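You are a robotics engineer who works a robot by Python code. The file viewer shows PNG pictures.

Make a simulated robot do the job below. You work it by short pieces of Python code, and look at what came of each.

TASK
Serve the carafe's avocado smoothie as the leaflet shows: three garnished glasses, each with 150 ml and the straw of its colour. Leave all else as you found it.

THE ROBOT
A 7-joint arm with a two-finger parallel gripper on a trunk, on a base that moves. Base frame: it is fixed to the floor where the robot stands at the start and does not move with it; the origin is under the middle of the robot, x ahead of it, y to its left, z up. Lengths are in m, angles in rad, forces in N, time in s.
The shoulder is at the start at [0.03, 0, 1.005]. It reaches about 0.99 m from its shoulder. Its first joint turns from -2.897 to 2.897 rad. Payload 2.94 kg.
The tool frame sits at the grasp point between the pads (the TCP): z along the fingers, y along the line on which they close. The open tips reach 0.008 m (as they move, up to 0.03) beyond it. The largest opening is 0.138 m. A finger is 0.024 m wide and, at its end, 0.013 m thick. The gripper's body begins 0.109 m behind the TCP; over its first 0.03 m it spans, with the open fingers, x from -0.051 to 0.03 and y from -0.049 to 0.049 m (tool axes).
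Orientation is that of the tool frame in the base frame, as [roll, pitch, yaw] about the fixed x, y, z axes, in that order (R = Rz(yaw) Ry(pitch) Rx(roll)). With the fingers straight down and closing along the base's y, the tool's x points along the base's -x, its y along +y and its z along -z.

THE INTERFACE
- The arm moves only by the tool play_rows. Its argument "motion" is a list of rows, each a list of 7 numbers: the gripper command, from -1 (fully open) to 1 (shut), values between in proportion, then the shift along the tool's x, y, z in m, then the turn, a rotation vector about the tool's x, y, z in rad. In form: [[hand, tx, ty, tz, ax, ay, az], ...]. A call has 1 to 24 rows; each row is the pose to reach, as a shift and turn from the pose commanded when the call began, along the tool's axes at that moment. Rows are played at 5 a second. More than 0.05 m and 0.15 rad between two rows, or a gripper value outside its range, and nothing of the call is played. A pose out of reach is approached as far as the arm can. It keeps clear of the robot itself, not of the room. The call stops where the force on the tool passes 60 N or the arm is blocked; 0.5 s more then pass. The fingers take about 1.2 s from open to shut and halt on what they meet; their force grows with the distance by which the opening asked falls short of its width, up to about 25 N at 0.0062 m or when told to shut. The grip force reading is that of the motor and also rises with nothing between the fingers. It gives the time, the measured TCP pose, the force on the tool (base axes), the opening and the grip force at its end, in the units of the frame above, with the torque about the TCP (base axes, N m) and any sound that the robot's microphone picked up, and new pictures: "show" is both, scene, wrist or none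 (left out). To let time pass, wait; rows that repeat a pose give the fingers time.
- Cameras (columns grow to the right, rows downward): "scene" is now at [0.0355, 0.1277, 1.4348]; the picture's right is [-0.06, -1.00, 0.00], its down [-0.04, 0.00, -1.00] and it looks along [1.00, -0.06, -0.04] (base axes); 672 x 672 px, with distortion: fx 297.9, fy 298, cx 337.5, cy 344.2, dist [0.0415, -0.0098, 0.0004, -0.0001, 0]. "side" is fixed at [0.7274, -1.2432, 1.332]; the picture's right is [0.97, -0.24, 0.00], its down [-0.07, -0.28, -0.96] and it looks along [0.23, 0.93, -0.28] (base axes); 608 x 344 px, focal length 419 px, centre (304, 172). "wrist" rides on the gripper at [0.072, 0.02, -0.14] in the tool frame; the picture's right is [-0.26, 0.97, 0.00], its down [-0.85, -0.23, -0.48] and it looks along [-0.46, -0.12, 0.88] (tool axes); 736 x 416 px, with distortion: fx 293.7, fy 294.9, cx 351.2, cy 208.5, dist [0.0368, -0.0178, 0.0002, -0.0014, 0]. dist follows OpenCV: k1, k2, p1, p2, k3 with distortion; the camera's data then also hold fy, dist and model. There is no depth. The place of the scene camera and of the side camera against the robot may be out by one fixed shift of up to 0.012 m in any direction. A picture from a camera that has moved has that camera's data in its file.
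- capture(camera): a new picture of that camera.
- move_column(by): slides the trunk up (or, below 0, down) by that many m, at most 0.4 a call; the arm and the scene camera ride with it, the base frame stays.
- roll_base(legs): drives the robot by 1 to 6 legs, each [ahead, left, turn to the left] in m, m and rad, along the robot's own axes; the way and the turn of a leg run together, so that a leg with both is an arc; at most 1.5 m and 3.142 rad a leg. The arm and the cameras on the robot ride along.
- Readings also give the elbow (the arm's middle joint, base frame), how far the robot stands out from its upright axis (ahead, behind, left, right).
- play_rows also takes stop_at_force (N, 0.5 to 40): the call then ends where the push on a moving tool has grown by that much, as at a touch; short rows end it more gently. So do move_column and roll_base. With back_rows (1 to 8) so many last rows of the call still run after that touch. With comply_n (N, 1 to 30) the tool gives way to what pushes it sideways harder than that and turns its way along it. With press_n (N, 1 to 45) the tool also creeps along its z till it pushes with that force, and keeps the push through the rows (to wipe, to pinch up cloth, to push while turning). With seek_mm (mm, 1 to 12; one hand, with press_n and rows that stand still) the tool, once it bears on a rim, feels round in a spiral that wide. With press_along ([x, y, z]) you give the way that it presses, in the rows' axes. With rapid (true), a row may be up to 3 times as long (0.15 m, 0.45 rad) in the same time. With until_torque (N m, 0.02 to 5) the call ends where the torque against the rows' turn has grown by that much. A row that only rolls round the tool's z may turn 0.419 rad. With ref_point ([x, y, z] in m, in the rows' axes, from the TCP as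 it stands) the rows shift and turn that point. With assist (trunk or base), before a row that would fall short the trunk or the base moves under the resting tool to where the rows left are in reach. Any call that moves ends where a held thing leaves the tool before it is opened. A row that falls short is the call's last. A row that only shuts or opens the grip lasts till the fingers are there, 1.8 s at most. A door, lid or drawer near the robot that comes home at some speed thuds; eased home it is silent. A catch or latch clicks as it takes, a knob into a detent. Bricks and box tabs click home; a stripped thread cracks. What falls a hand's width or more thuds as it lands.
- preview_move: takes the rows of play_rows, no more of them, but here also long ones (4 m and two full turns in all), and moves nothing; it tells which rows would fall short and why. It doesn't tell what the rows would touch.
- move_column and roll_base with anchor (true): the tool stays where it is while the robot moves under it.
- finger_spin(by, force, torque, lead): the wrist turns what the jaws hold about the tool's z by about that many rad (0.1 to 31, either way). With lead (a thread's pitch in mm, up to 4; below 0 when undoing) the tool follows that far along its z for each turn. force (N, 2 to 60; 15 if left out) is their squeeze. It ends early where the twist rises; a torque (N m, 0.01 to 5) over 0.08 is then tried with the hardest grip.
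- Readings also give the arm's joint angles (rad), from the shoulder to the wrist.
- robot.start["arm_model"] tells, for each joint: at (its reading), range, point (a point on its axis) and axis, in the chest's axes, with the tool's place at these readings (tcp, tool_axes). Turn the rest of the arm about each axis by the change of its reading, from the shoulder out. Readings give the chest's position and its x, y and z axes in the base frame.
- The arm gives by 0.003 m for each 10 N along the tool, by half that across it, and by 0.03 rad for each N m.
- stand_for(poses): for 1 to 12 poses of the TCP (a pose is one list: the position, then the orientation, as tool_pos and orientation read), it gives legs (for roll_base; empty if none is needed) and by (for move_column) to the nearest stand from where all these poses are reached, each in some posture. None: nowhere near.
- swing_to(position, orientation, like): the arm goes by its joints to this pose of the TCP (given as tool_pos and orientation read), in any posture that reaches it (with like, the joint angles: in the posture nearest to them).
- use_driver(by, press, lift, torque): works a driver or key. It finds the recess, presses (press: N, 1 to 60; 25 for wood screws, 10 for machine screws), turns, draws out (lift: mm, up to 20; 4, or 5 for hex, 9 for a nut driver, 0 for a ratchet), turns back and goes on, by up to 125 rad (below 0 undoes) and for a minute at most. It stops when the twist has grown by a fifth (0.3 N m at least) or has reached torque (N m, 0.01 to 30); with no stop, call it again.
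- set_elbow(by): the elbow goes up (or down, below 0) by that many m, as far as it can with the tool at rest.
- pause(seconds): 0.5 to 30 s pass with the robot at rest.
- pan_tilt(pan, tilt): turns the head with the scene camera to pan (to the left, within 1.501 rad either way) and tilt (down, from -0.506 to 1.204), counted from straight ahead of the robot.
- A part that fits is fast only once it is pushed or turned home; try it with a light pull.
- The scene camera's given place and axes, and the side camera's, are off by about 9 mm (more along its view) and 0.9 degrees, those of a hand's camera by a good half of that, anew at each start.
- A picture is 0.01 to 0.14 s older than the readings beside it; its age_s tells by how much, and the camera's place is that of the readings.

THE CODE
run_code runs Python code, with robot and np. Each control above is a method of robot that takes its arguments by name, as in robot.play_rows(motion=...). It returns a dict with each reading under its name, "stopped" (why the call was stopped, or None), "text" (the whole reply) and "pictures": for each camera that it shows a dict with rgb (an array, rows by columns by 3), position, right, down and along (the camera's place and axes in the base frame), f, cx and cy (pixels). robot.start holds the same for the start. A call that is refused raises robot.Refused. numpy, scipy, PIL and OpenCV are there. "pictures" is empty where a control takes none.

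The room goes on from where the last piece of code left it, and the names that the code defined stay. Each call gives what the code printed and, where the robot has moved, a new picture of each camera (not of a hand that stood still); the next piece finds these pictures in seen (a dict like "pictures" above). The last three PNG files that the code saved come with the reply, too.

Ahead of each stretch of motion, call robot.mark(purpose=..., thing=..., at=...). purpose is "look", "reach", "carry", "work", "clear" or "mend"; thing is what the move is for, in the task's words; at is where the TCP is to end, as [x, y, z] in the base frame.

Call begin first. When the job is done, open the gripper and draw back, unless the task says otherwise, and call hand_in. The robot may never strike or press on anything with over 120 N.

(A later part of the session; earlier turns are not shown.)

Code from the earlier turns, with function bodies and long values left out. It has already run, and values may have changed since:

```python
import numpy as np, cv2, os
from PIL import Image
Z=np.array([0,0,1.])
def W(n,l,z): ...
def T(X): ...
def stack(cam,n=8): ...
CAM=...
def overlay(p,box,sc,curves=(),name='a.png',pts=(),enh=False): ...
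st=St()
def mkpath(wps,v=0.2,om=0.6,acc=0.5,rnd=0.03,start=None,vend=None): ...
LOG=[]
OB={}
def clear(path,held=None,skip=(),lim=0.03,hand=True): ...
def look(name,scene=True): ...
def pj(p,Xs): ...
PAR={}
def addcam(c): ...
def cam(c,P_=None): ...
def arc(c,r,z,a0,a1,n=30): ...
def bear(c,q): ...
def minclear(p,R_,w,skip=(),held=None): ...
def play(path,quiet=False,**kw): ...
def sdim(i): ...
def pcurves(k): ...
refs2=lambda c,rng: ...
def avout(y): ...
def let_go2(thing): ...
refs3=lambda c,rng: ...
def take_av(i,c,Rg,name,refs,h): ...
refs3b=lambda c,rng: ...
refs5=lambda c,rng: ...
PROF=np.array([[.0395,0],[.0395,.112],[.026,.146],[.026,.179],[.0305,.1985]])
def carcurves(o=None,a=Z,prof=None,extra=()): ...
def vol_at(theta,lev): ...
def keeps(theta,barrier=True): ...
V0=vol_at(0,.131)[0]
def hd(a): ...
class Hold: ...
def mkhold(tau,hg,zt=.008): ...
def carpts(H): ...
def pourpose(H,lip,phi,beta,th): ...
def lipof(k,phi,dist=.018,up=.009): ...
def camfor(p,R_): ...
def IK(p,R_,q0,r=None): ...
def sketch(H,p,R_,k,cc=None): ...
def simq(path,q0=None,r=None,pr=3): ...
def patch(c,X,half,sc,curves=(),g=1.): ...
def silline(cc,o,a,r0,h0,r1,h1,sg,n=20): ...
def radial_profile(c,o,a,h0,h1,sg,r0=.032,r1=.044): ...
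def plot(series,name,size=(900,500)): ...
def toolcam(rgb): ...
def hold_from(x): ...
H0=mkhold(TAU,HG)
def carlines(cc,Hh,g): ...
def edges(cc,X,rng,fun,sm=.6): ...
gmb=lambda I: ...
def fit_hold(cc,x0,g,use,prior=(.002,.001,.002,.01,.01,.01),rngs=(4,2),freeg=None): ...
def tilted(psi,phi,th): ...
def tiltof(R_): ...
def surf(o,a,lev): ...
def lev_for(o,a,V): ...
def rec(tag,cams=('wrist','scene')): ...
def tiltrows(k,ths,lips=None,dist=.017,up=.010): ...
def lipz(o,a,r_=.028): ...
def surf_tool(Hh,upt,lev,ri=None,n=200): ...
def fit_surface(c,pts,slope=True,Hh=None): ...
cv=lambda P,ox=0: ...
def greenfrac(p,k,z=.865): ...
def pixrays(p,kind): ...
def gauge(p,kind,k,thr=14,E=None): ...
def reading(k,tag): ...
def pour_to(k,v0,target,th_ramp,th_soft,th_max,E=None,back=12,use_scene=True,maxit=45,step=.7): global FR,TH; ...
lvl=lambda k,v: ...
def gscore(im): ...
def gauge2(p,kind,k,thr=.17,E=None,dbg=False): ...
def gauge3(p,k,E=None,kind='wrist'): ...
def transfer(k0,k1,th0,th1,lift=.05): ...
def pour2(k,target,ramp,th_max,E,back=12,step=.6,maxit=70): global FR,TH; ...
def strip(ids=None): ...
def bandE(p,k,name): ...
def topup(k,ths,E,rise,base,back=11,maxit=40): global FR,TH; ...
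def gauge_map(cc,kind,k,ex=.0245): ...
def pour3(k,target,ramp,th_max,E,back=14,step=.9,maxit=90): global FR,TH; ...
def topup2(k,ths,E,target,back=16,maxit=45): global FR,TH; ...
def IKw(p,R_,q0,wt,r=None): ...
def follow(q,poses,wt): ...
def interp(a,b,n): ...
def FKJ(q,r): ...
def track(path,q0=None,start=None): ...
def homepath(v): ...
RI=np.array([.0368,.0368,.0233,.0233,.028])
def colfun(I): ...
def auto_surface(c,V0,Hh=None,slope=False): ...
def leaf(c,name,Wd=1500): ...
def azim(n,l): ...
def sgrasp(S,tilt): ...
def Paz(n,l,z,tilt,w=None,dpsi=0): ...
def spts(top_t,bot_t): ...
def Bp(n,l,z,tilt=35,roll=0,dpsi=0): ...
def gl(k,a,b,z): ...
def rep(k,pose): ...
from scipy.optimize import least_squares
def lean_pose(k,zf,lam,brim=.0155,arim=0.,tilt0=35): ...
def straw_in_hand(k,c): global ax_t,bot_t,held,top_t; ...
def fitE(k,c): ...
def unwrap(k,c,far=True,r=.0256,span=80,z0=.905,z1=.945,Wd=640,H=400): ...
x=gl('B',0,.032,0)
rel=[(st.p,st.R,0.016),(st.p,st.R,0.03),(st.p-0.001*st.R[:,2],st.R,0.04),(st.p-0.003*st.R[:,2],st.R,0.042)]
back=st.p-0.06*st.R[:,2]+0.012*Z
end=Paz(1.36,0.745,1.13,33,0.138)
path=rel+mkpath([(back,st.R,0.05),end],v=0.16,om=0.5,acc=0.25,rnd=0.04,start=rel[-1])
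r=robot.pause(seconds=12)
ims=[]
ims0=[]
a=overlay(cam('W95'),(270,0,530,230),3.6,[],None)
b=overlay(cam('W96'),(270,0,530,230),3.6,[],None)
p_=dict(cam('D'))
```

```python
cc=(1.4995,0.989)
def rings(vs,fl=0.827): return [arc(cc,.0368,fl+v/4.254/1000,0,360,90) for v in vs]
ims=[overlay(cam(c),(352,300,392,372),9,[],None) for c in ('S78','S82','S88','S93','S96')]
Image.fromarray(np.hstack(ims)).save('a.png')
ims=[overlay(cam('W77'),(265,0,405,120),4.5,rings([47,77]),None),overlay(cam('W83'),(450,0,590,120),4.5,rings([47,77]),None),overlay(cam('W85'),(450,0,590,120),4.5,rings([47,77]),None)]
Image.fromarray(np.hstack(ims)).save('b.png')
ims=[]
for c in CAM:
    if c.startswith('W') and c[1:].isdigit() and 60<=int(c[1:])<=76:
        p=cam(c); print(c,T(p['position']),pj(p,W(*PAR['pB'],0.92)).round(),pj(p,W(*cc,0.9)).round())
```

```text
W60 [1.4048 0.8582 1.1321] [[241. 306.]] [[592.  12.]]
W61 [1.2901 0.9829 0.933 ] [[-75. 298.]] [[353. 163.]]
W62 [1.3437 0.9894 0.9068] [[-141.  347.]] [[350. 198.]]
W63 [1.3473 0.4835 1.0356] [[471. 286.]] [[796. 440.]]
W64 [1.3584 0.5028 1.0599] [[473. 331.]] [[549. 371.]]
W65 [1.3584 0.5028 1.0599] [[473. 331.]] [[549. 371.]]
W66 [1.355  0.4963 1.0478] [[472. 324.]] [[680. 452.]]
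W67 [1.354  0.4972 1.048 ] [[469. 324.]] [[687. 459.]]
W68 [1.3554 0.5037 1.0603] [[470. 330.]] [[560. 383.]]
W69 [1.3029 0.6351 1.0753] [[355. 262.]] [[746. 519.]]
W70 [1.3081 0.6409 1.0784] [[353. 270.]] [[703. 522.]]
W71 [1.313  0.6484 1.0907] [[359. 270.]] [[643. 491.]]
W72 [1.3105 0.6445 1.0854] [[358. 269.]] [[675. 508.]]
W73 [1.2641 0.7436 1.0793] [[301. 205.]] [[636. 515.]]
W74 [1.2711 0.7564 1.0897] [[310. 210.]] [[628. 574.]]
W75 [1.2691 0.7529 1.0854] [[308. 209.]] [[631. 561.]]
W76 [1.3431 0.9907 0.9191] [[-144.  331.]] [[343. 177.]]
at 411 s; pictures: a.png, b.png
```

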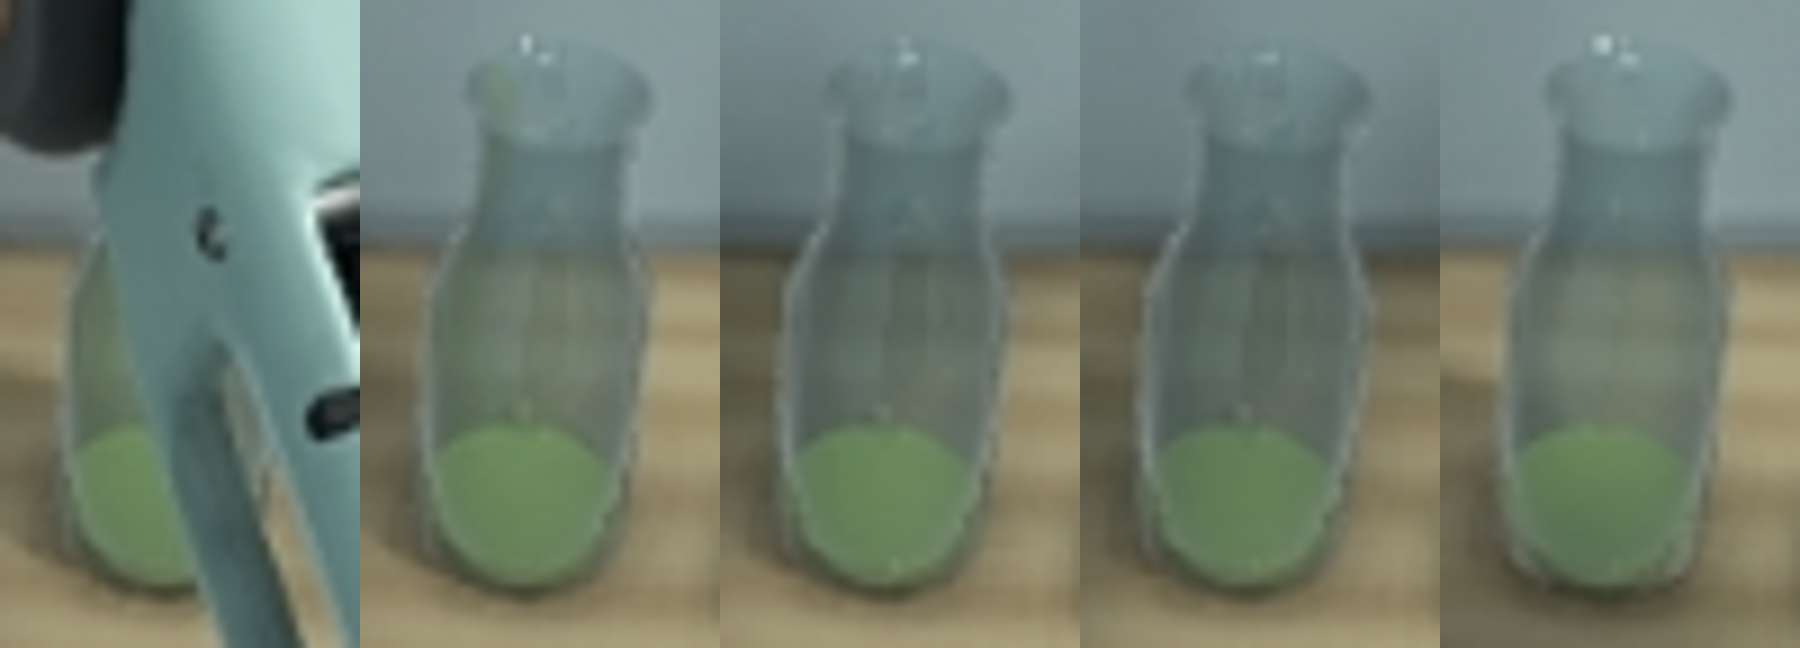

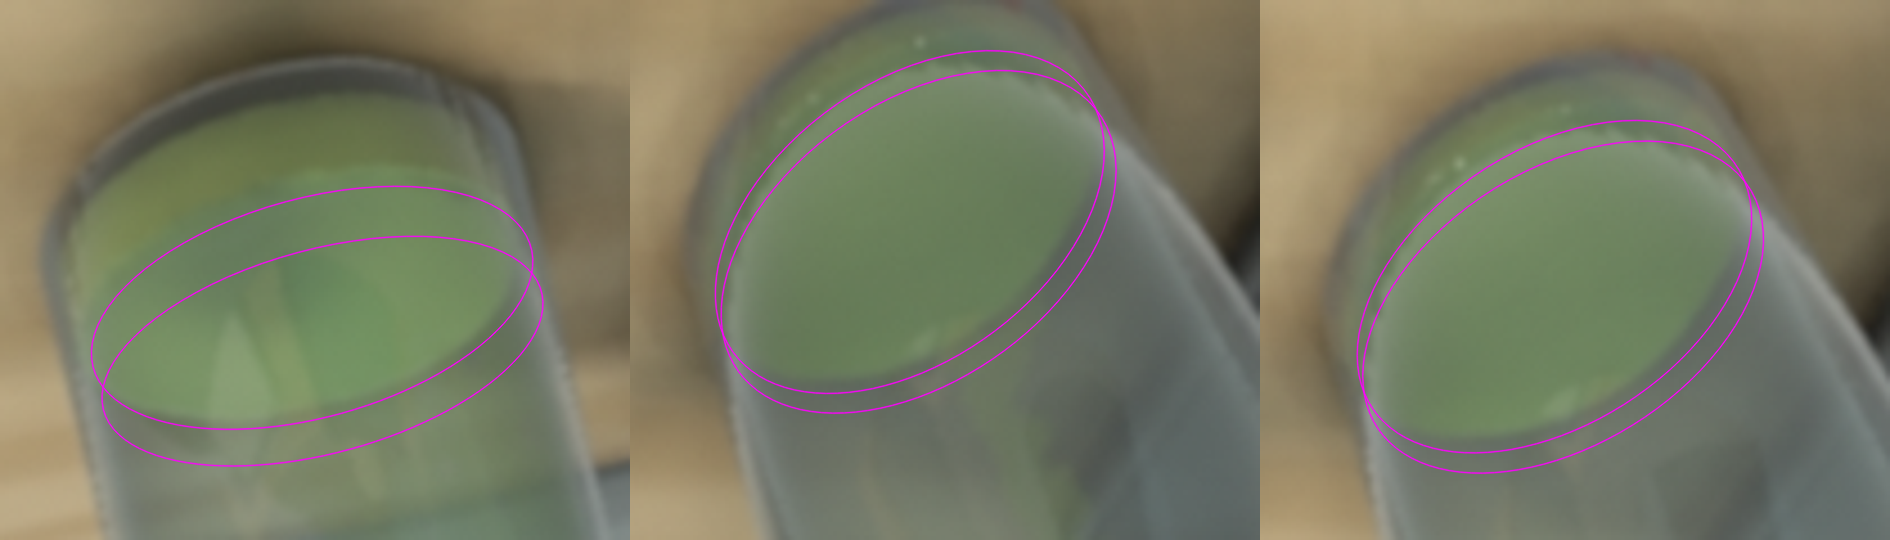

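```python
a=overlay(cam('W61'),(240,0,470,360),3,[],None,enh=True); b=overlay(cam('W77'),(240,0,470,360),3,[],None,enh=True)
Image.fromarray(np.hstack([a,b])).save('a.png')
a=overlay(cam('W62'),(220,0,500,416),2.8,[],None,enh=True); b=overlay(cam('W76'),(220,0,500,416),2.8,[],None,enh=True)
Image.fromarray(np.hstack([a,b])).save('b.png')
print([k for k in PAR if not k.startswith('E_')][-15:])
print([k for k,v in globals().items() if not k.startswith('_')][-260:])
```

```text
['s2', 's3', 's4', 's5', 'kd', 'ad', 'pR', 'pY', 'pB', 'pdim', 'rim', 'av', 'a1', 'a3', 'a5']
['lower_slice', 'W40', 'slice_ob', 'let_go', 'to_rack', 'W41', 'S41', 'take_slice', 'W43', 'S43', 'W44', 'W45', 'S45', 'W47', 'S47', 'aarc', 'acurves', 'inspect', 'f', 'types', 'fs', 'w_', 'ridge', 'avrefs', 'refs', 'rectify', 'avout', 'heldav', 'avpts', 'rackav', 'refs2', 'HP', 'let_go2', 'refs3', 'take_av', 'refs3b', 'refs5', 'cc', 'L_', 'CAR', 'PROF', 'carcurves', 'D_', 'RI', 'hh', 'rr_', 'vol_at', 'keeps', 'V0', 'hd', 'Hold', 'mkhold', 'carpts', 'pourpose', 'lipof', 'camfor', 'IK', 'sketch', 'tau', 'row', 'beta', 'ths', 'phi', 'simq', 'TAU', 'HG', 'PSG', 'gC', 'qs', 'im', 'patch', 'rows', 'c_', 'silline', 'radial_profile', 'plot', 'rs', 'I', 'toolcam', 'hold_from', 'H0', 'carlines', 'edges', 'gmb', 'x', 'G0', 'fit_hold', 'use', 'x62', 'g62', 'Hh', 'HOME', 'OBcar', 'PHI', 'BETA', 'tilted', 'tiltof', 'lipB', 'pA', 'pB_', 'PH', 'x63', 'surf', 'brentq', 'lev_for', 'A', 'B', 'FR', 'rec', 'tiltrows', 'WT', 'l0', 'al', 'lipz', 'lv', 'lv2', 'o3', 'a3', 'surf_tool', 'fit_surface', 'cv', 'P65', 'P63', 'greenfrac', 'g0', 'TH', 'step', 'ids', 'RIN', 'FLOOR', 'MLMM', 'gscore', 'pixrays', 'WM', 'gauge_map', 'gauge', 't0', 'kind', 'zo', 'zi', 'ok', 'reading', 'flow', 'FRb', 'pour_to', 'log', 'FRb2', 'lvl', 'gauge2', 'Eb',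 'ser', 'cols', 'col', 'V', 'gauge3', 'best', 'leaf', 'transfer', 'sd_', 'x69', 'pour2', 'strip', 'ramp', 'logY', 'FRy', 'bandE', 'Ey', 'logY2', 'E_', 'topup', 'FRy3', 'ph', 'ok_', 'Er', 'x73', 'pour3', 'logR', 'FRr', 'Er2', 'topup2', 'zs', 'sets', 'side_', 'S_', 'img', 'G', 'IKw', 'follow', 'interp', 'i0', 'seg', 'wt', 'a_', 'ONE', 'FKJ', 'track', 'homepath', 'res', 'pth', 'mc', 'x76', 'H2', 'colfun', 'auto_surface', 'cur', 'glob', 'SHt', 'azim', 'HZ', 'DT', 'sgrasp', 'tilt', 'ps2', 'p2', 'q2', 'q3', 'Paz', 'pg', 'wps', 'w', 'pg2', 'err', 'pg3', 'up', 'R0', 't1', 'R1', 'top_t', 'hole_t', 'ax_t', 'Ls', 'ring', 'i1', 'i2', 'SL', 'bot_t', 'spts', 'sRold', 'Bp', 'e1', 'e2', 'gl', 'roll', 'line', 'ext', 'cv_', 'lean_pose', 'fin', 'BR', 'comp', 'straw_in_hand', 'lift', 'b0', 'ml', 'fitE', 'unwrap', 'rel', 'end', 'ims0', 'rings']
at 411 s; pictures: a.png, b.png
```

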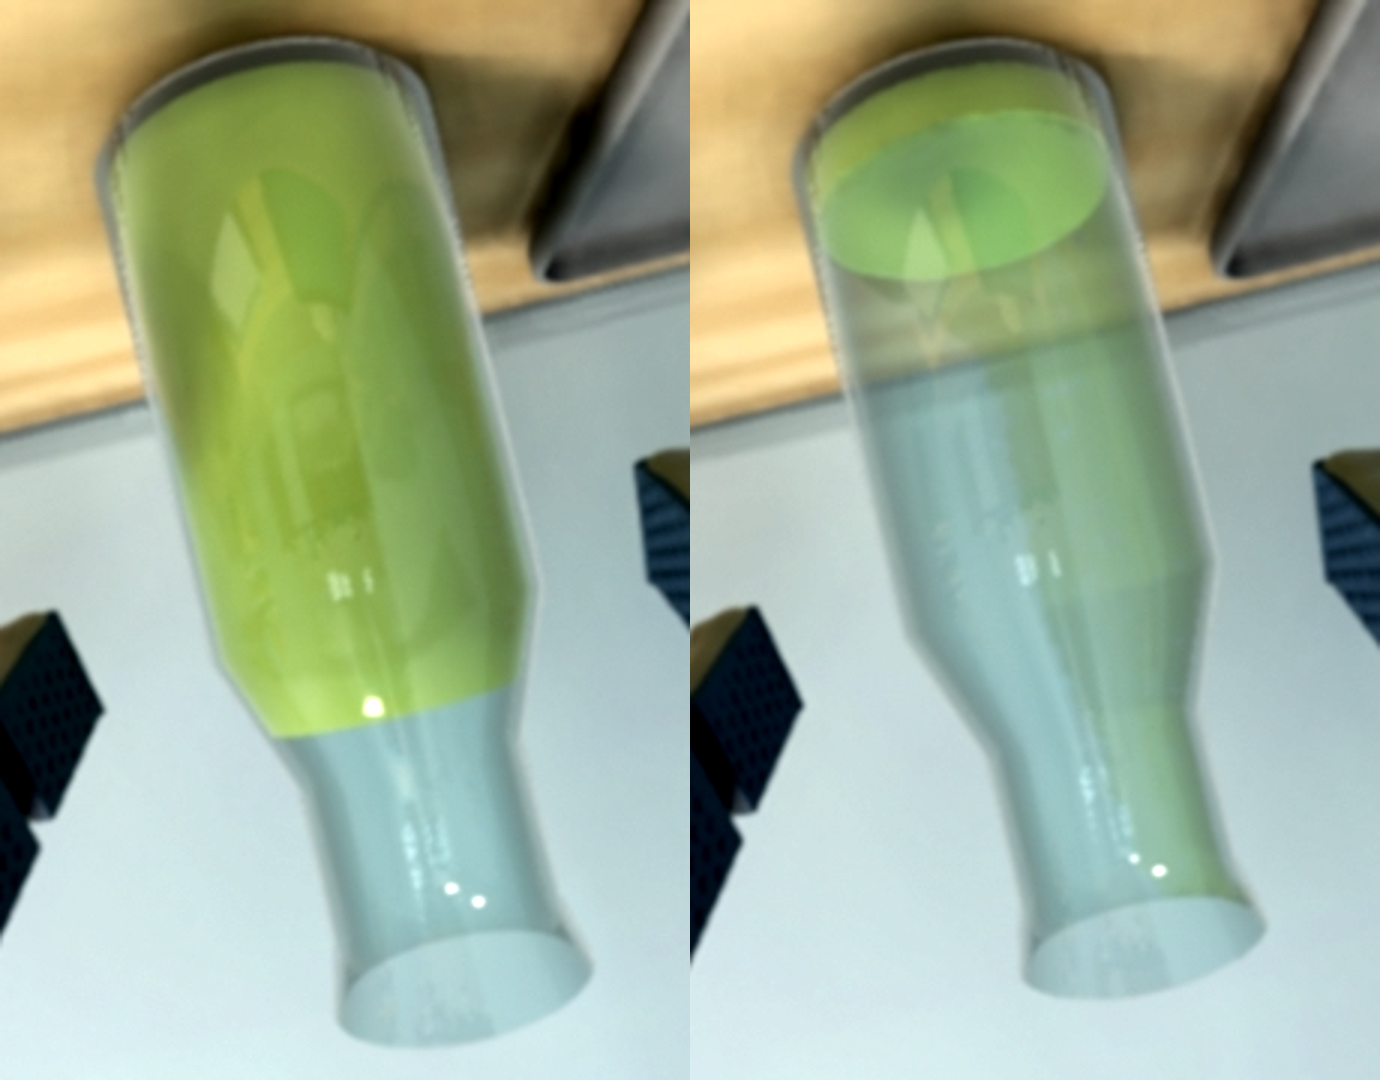

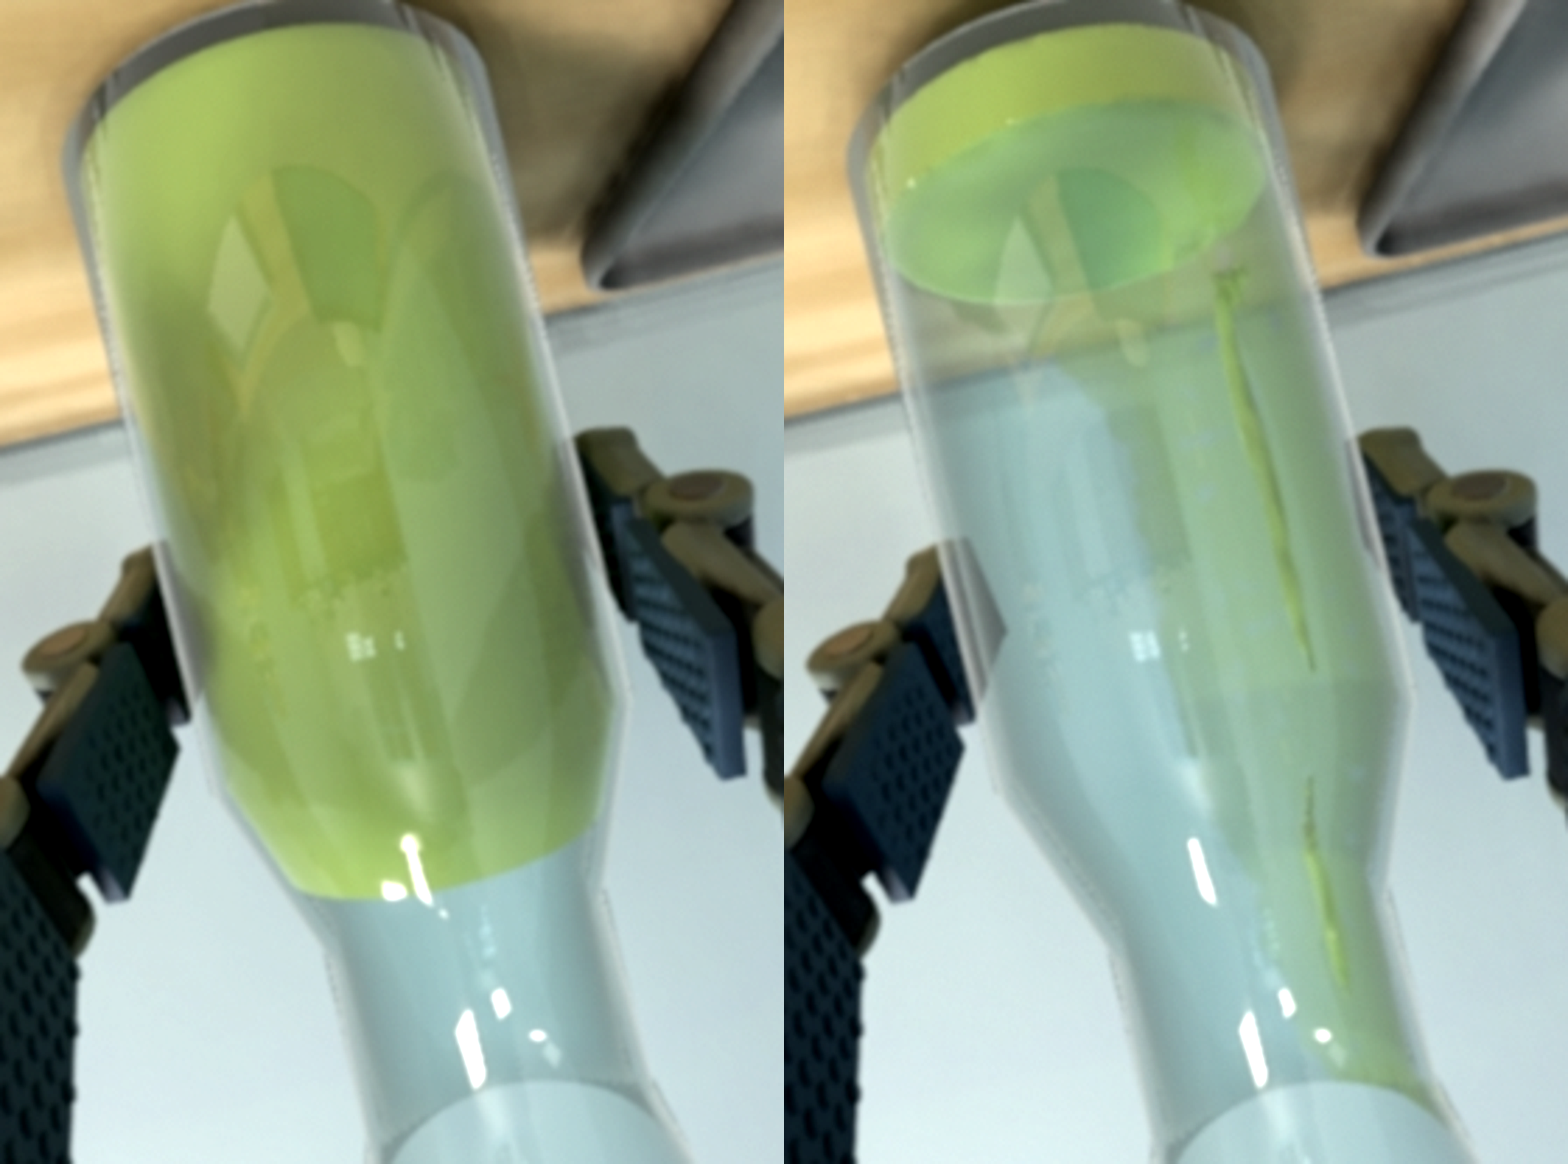

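```python
print(PROF); print(RI if np.size(RI)<20 else np.shape(RI)); print(V0)
for p_,R_,r in LOG:
    if 255<r['clock']<345 and r['width']>0.06 and r['width']<0.09:
        print(r['clock'],r['width'],r.get('mean force'),r['contact_force'],r['wrist_torque'],np.degrees(np.arccos(np.clip((R_@H0['ax'])[2],-1,1))).round(1) if isinstance(H0,dict) and 'ax' in H0 else '')
```

```text
[[0.0395 0.    ]
 [0.0395 0.112 ]
 [0.026  0.146 ]
 [0.026  0.179 ]
 [0.0305 0.1985]]
[0.0368 0.0368 0.0233 0.0233 0.028 ]
520.8362603896804
256.5 0.0792 None [0.6, -0.2, -4.7] [0.05, -0.06, 0.0] 
261.5 0.0792 None [-0.7, 0.1, -4.6] [0.03, -0.06, -0.02] 
262.6 0.0792 None [-0.4, 0.0, -5.6] [0.02, -0.07, 0.03] 
263.6 0.0792 None [0.2, -0.8, -4.8] [0.04, -0.05, -0.03] 
264.6 0.0792 None [-0.1, -0.9, -4.4] [0.03, -0.03, -0.03] 
265.7 0.0792 None [-0.7, 0.2, -4.6] [0.06, -0.06, 0.04] 
266.8 0.0792 None [-0.7, 0.2, -3.9] [0.03, -0.01, 0.0] 
270.9 0.0792 None [0.7, 0.9, -3.5] [0.04, -0.06, -0.02] 
278.5 0.0792 None [0.6, -0.1, -3.5] [0.01, -0.03, 0.0] 
280.0 0.0792 None [0.4, 1.0, -4.6] [0.01, -0.07, 0.04] 
280.5 0.0792 None [0.3, 0.3, -3.8] [0.05, -0.03, -0.03] 
281.1 0.0792 None [0.0, 0.1, -3.6] [-0.01, -0.05, -0.02] 
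281.7 0.0792 None [0.8, 0.2, -4.1] [0.01, -0.01, -0.01] 
282.3 0.0792 None [1.1, 1.1, -3.3] [0.04, -0.06, 0.02] 
283.3 0.0792 None [0.5, 0.0, -4.6] [-0.01, -0.06, -0.02] 
290.9 0.0792 None [-0.1, -1.3, -4.2] [0.06, -0.06, -0.02] 
292.1 0.0792 None [0.5, -0.7, -2.5] [0.04, -0.05, 0.05] 
299.8 0.0792 None [1.0, 1.0, -3.7] [0.07, -0.08, 0.0] 
304.0 0.0792 None [0.8, 0.1, -3.2] [0.08, -0.02, -0.02] 
305.1 0.0792 None [-0.1, 0.4, -2.1] [0.02, -0.06, -0.01] 
306.4 0.0792 None [-0.1, -0.3, -3.6] [0.04, -0.03, 0.0] 
307.5 0.0792 None [0.3, 0.0, -2.7] [0.0, -0.02, -0.04] 
310.6 0.0792 None [0.5, 0.3, -3.5] [0.03, -0.01, 0.04] 
313.6 0.0792 None [-0.4, 0.6, -2.1] [-0.03, 0.0, 0.02] 
314.4 0.0792 None [0.2, -0.5, -3.0] [-0.02, 0.02, -0.02] 
315.1 0.0792 None [0.7, 0.2, -2.2] [0.02, -0.02, -0.01] 
316.0 0.0792 None [-0.1, 0.5, -2.4] [0.04, -0.01, 0.01] 
316.9 0.0792 None [0.0, -0.9, -1.7] [0.01, -0.02, 0.01] 
317.3 0.0792 None [0.1, 0.4, -2.5] [0.04, 0.03, 0.02] 
318.4 0.0792 None [-0.1, 0.0, -2.1] [0.07, -0.03, 0.02] 
322.3 0.0792 None [-0.6, 0.3, -2.1] [-0.02, -0.01, 0.0] 
323.9 0.0792 None [0.6, 0.4, -2.3] [-0.01, 0.0, 0.02] 
325.1 0.0792 None [-0.2, 1.1, -2.1] [0.0, -0.04, -0.01] 
334.4 0.0792 None [-0.1, -0.2, -1.8] [0.02, 0.0, 0.01] 
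337.2 0.0792 None [0.4, -0.7, -0.1] [-0.05, -0.07, 0.03]
at 411 s; pictures: none, as the robot has not moved
```

```python
def fitcar(c,full,init=None):
    C=cam(c); b=bear(c,(1.4995,0.989))
    # n,l,R_out,r_liq,z_bot,z_lev,r_lev,r_sil
    x=np.array(init or [1.4995,0.989,.0395,.0365,.8265,.955 if full else .836,.028,.0365])
    def curves(x):
        o=W(x[0],x[1],.821); cs={}
        for sg in(1,-1):
            cs['out%d'%sg]=(silline(C,o,Z,x[2],.045,x[2],.108,sg),lambda I:I.sum(-1)/3,1.5)
            if full: cs['liq%d'%sg]=(silline(C,o,Z,x[7],.05,x[7],.108,sg),gmb,2)
        cs['bot']=(arc(x,x[3],x[4],b-65,b+65,40),gmb,2.5)
        if full: cs['lev']=(arc(x,x[6],x[5],b-70,b+70,40),gmb,4)
        else:
            cs['far']=(arc(x,x[3],x[5],b+95,b+265,50),lambda I:I[...,1]-(I[...,0]+I[...,2])/2,3)
            cs['near']=(arc(x,x[3],x[5],b-80,b+80,40),lambda I:I[...,2]-I[...,0]+.3*I[...,1],3)
        return cs
    for it in range(4):
        obs={k:edges(C,X,rng,f) for k,(X,f,rng) in curves(x).items()}
        def res(y):
            cs=curves(y); r=[((pj(C,cs[k][0])-e)*nr).sum(1)[ok] for k,(e,nr,ok) in obs.items()]
            return np.r_[np.concatenate(r),(y[2]-.0395)*1e5,(y[6]-x[6])*30,(y[7]-x[7])*10,(y[:2]-[1.4995,.989])*300,(y[3]-.0365)*100]
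        x=least_squares(res,x,loss='soft_l1',f_scale=.3,x_scale=1e-3).x
    print(c,(x*1000).round(2),{k:int(v[2].sum()) for k,v in obs.items()})
    return x,[v[0] for v in curves(x).values()]
ims=[]
for c,full in(('W61',1),('W62',1),('W77',0)):
    x,cs=fitcar(c,full); ims.append(overlay(cam(c),(235,0,460,340),2.9,cs,None,enh=True))
Image.fromarray(np.hstack(ims)).save('a.png')
```

```text
W61 [1503.82  989.41   39.5    37.6   820.61  952.76   29.67   37.55] {'out1': 19, 'liq1': 20, 'out-1': 17, 'liq-1': 20, 'bot': 40, 'lev': 40}
W62 [1500.45  990.55   39.5    36.44  824.44  953.67   29.86   35.85] {'out1': 17, 'liq1': 16, 'out-1': 7, 'liq-1': 11, 'bot': 37, 'lev': 38}
W77 [1505.07  987.66   39.5    38.39  822.5   832.81   28.     36.5 ] {'out1': 18, 'out-1': 17, 'bot': 40, 'far': 50, 'near': 32}
at 411 s; pictures: a.png
```

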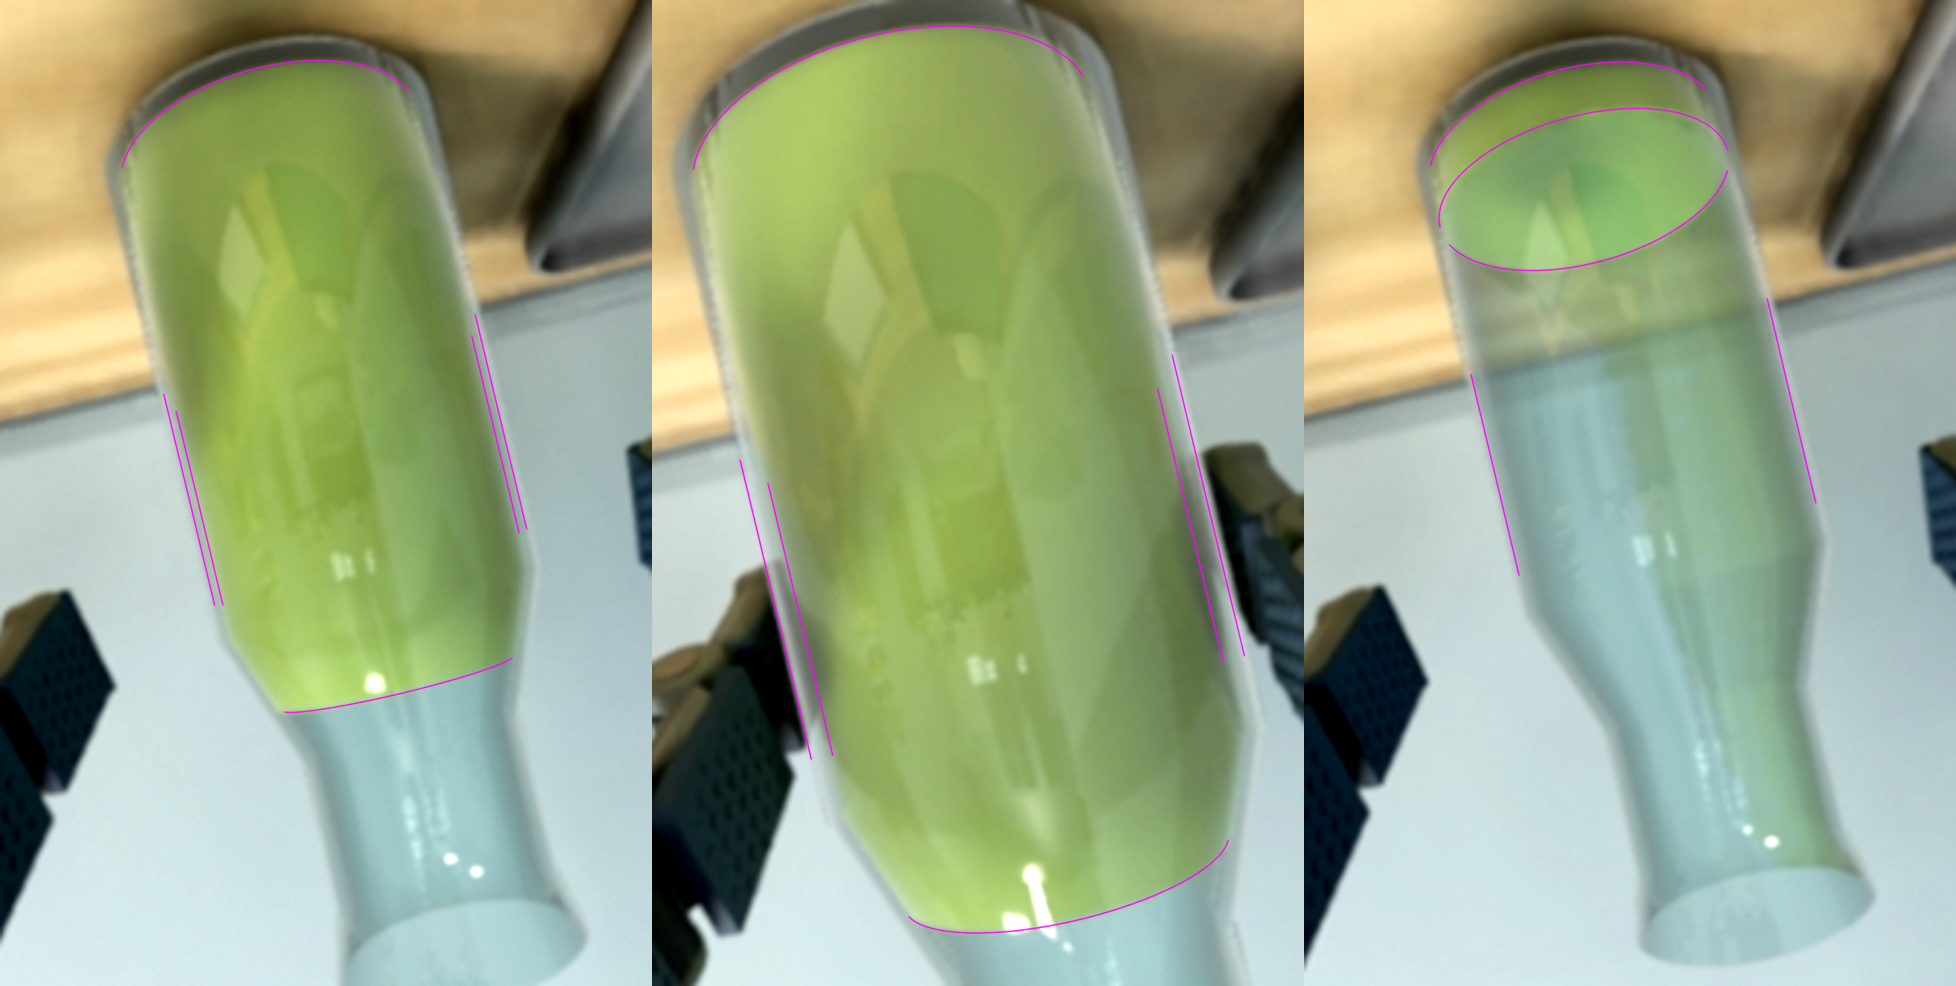

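```python
C=cam('W77'); k='pR'
o=W(*PAR[k],.838)
cs=[silline(C,o,Z,r_,.02,r_,.125,sg) for sg in(1,-1) for r_ in(.0256,.0286)]
a=overlay(C,(0,60,175,330),5.4,[],None,enh=True); b=overlay(C,(0,60,175,330),5.4,cs+[lvl(k,148)]+pcurves(k),None,enh=True)
Image.fromarray(np.hstack([a,b])).save('a.png')
for p_,R_,r in LOG:
    if 0.05<r['width']<0.062 and r['gripper_force']>5: print(r['clock'],r['width'],r['gripper_force'],r.get('mean force'))
```

```text
68.6 0.0572 24.7 [0.2, -0.04, 0.07]
71.7 0.0572 24.9 None
73.5 0.0572 24.8 None
75.8 0.0572 24.3 None
81.8 0.0572 24.5 [0.14, -0.04, 0.14]
86.1 0.0572 24.4 None
86.7 0.0572 25.0 None
89.2 0.0572 23.8 None
96.2 0.0574 24.9 [0.15, 0.03, -0.09]
101.2 0.0574 24.9 None
103.3 0.0574 25.0 None
105.5 0.0574 25.0 None
at 411 s; pictures: a.png
```

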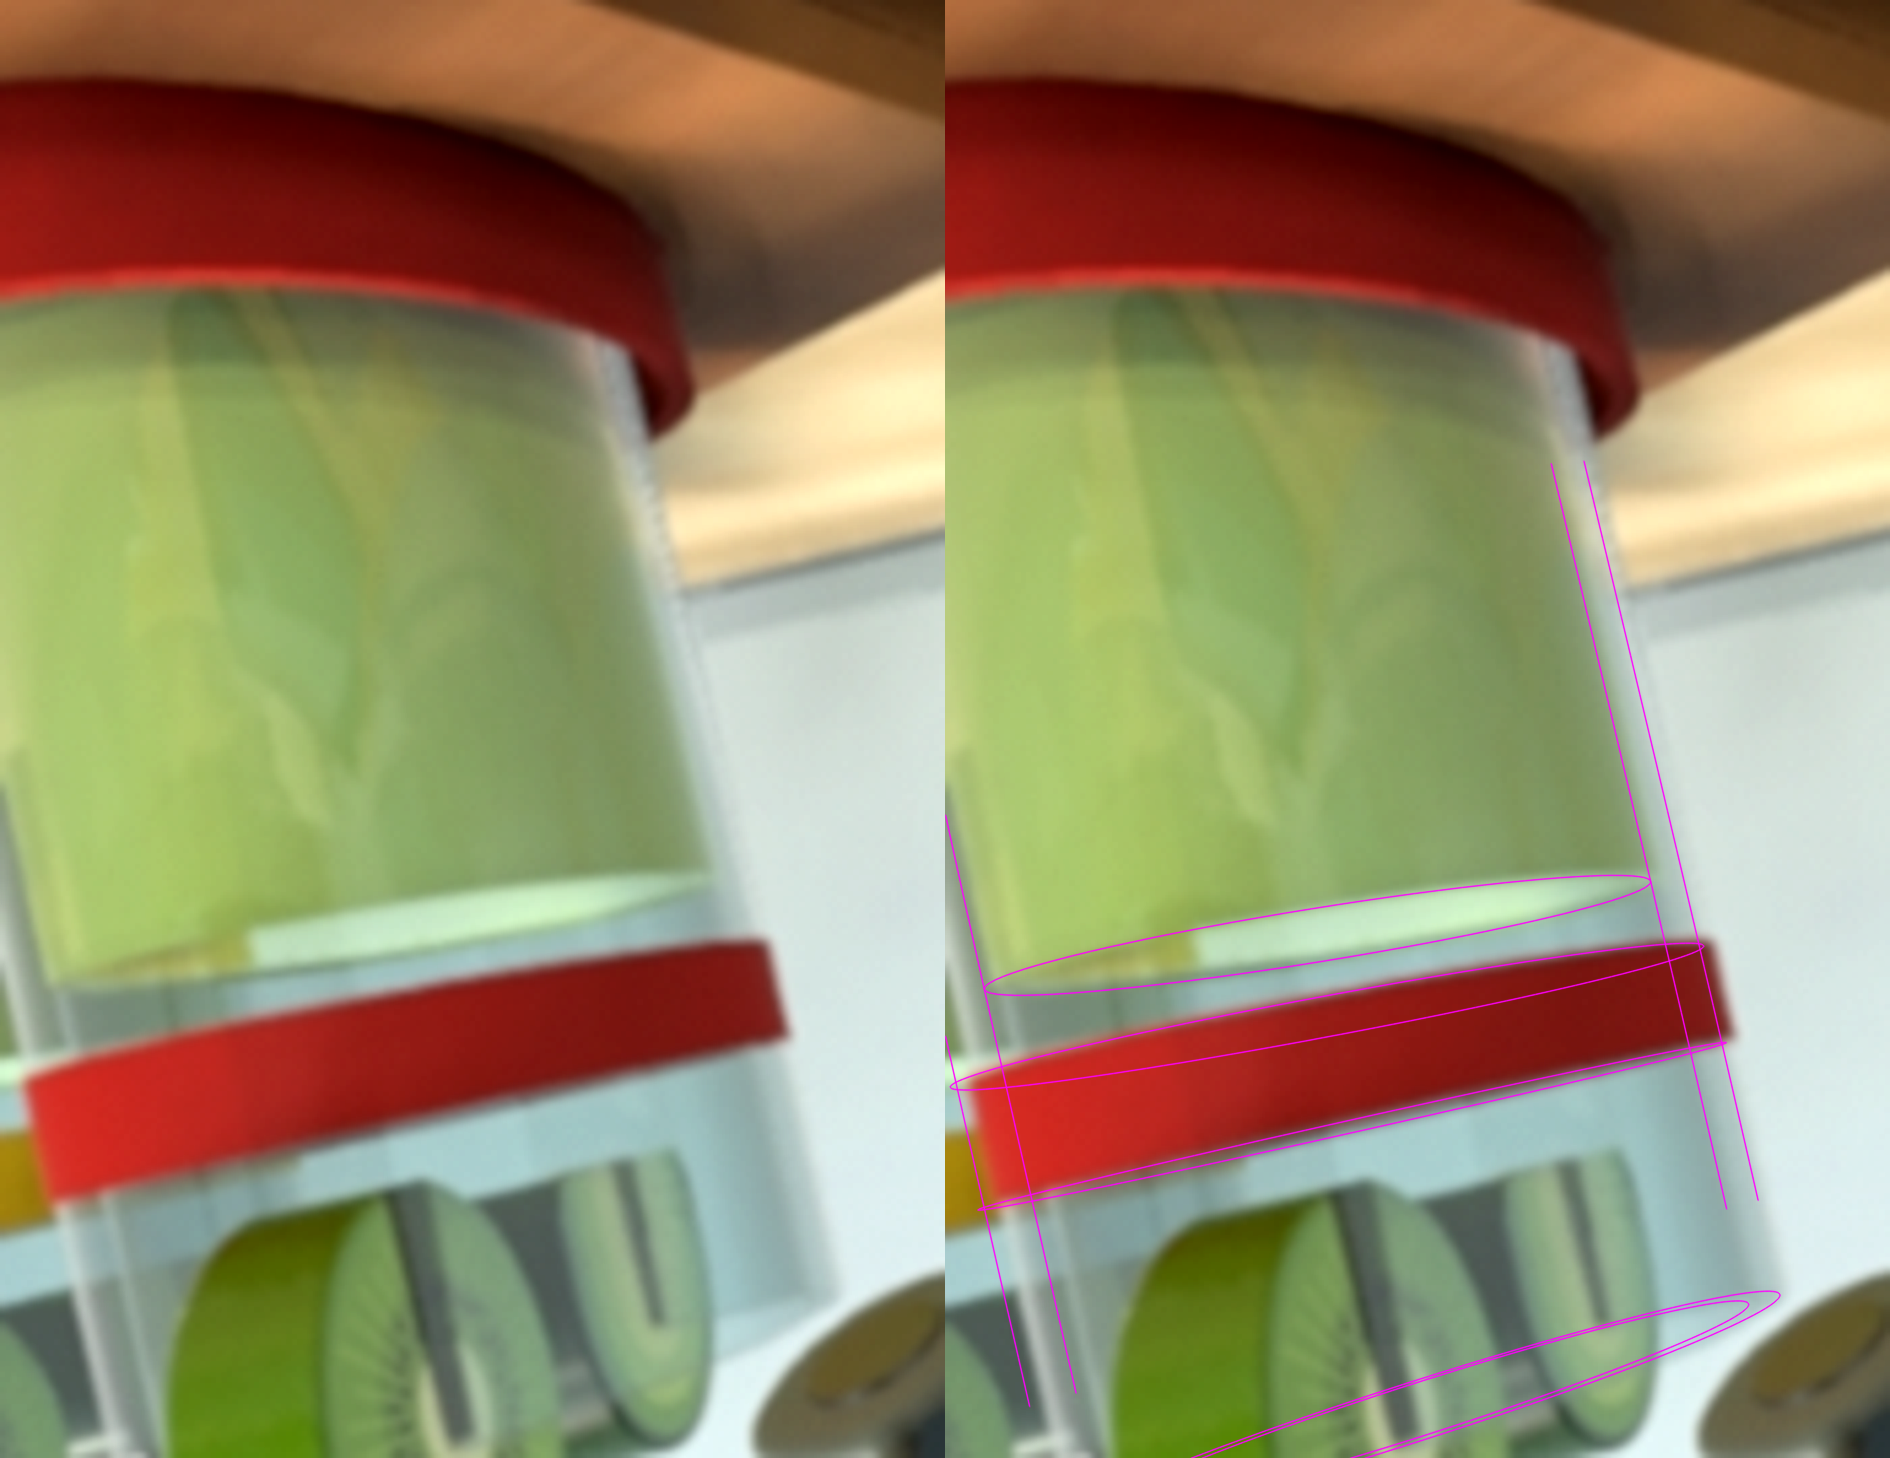

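```python
for nm in ('FR','FRb','FRb2','FRy','FRy3','FRr','logY','logY2','logR','log','WT'):
    v=globals().get(nm); print(nm,type(v),len(v) if v is not None else None, type(v[0]) if v is not None and len(v) and not isinstance(v,dict) else '')
ims=[overlay(cam(c),(380,170,560,416),2.1,[],None) for c in('W63','W64','W65','W66','W67')]
ims2=[overlay(cam(c),(380,170,560,416),2.1,[],None) for c in('W68',)]+[overlay(cam(c),(290,150,470,396),2.1,[],None) for c in('W69','W70','W71','W72')]
Image.fromarray(np.vstack([np.hstack(ims),np.hstack(ims2)])).save('a.png')
```

```text
FR <class 'list'> 9 <class 'dict'>
FRb <class 'list'> 22 <class 'dict'>
FRb2 <class 'list'> 21 <class 'dict'>
FRy <class 'list'> 43 <class 'dict'>
FRy3 <class 'list'> 1 <class 'dict'>
FRr <class 'list'> 90 <class 'dict'>
logY <class 'list'> 43 <class 'tuple'>
logY2 <class 'list'> 70 <class 'tuple'>
logR <class 'list'> 87 <class 'tuple'>
log <class 'list'> 21 <class 'tuple'>
WT <class 'list'> 8 <class 'tuple'>
at 411 s; pictures: a.png
```

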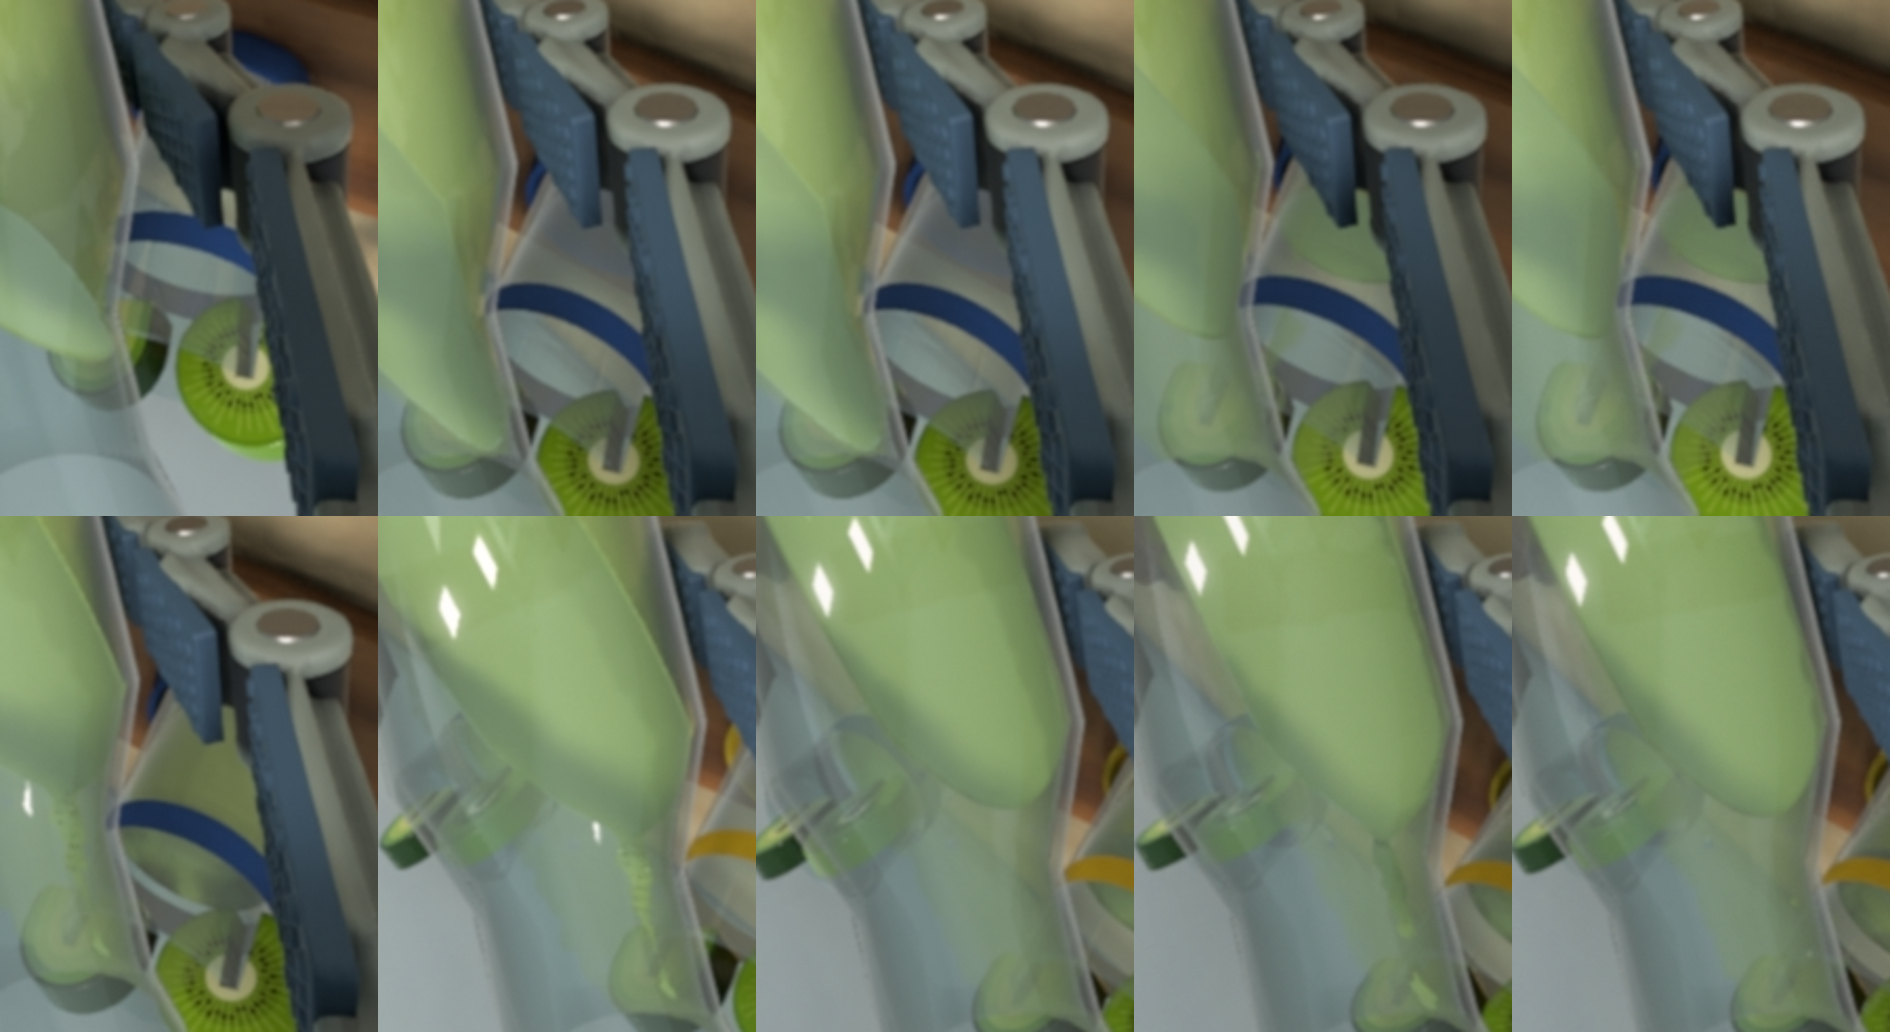

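```python
def fitrest(c,n0,l0):
    C=cam(c); b=bear(c,(n0,l0))
    x=np.array([n0,l0,.0368,.8255,.836,.0368])   # n,l,r_bot,z_bot,z_lev,r_lev
    def curves(x):
        return {'bot':(arc(x,x[2],x[3],b-65,b+65,40),gmb,4),
                'far':(arc(x,x[5],x[4],b+100,b+260,50),lambda I:I[...,1]-(I[...,0]+I[...,2])/2,5),
                'near':(arc(x,x[5],x[4],b-80,b+80,40),lambda I:I[...,2]-I[...,0]+.3*I[...,1],5)}
    for it in range(5):
        obs={k:edges(C,X,rng if it<2 else 2,f) for k,(X,f,rng) in curves(x).items()}
        def res(y):
            cs=curves(y); r=[((pj(C,cs[k][0])-e)*nr).sum(1)[ok] for k,(e,nr,ok) in obs.items()]
            return np.r_[np.concatenate(r),(y[2]-.0368)*3e4,(y[5]-.0368)*3e3]
        x=least_squares(res,x,loss='soft_l1',f_scale=.3,x_scale=1e-3).x
    print(c,(x*1000).round(2),'depth mm',round((x[4]-x[3])*1000,1),'ml',round((x[4]-x[3])*4254,1),{k:int(v[2].sum()) for k,v in obs.items()})
    return x,[v[0] for v in curves(x).values()]
x76_,cs=fitrest('W77',1.5,.988); a=overlay(cam('W77'),(250,0,420,130),5.5,cs,None,enh=True)
C=cam('W76'); p76=T(C['position']); print(p76, T(cam('W62')['position']))
dz=p76[2]-T(cam('W62')['position'])[2]
Csave=CAM['W76']; sh=dict(Csave[1]); sh['position']=np.array(sh['position'])-dz*Z; CAM['W76s']=('wrist',sh); addcam('W76s')
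x,cs=fitrest('W76s',1.4995,.991); b=overlay(cam('W76s'),(230,0,400,130),5.5,cs,None,enh=True)
Image.fromarray(np.hstack([a,b])).save('a.png')
ims=[]
for k,c in (('pB','W68'),('pR','W75'),('pR','W77')):
    ims.append(unwrap(k,c))
Image.fromarray(np.hstack(ims)).save('b.png')
```

```text
W77 [1496.34  987.46   36.8   827.04  837.08   36.89] depth mm 10.0 ml 42.7 {'bot': 40, 'far': 50, 'near': 33}
[1.3431 0.9907 0.9191] [1.3437 0.9894 0.9068]
W76s [1500.09  991.99   36.8   823.83  834.65   36.49] depth mm 10.8 ml 46.1 {'bot': 40, 'far': 50, 'near': 38}
at 411 s; pictures: a.png, b.png
```

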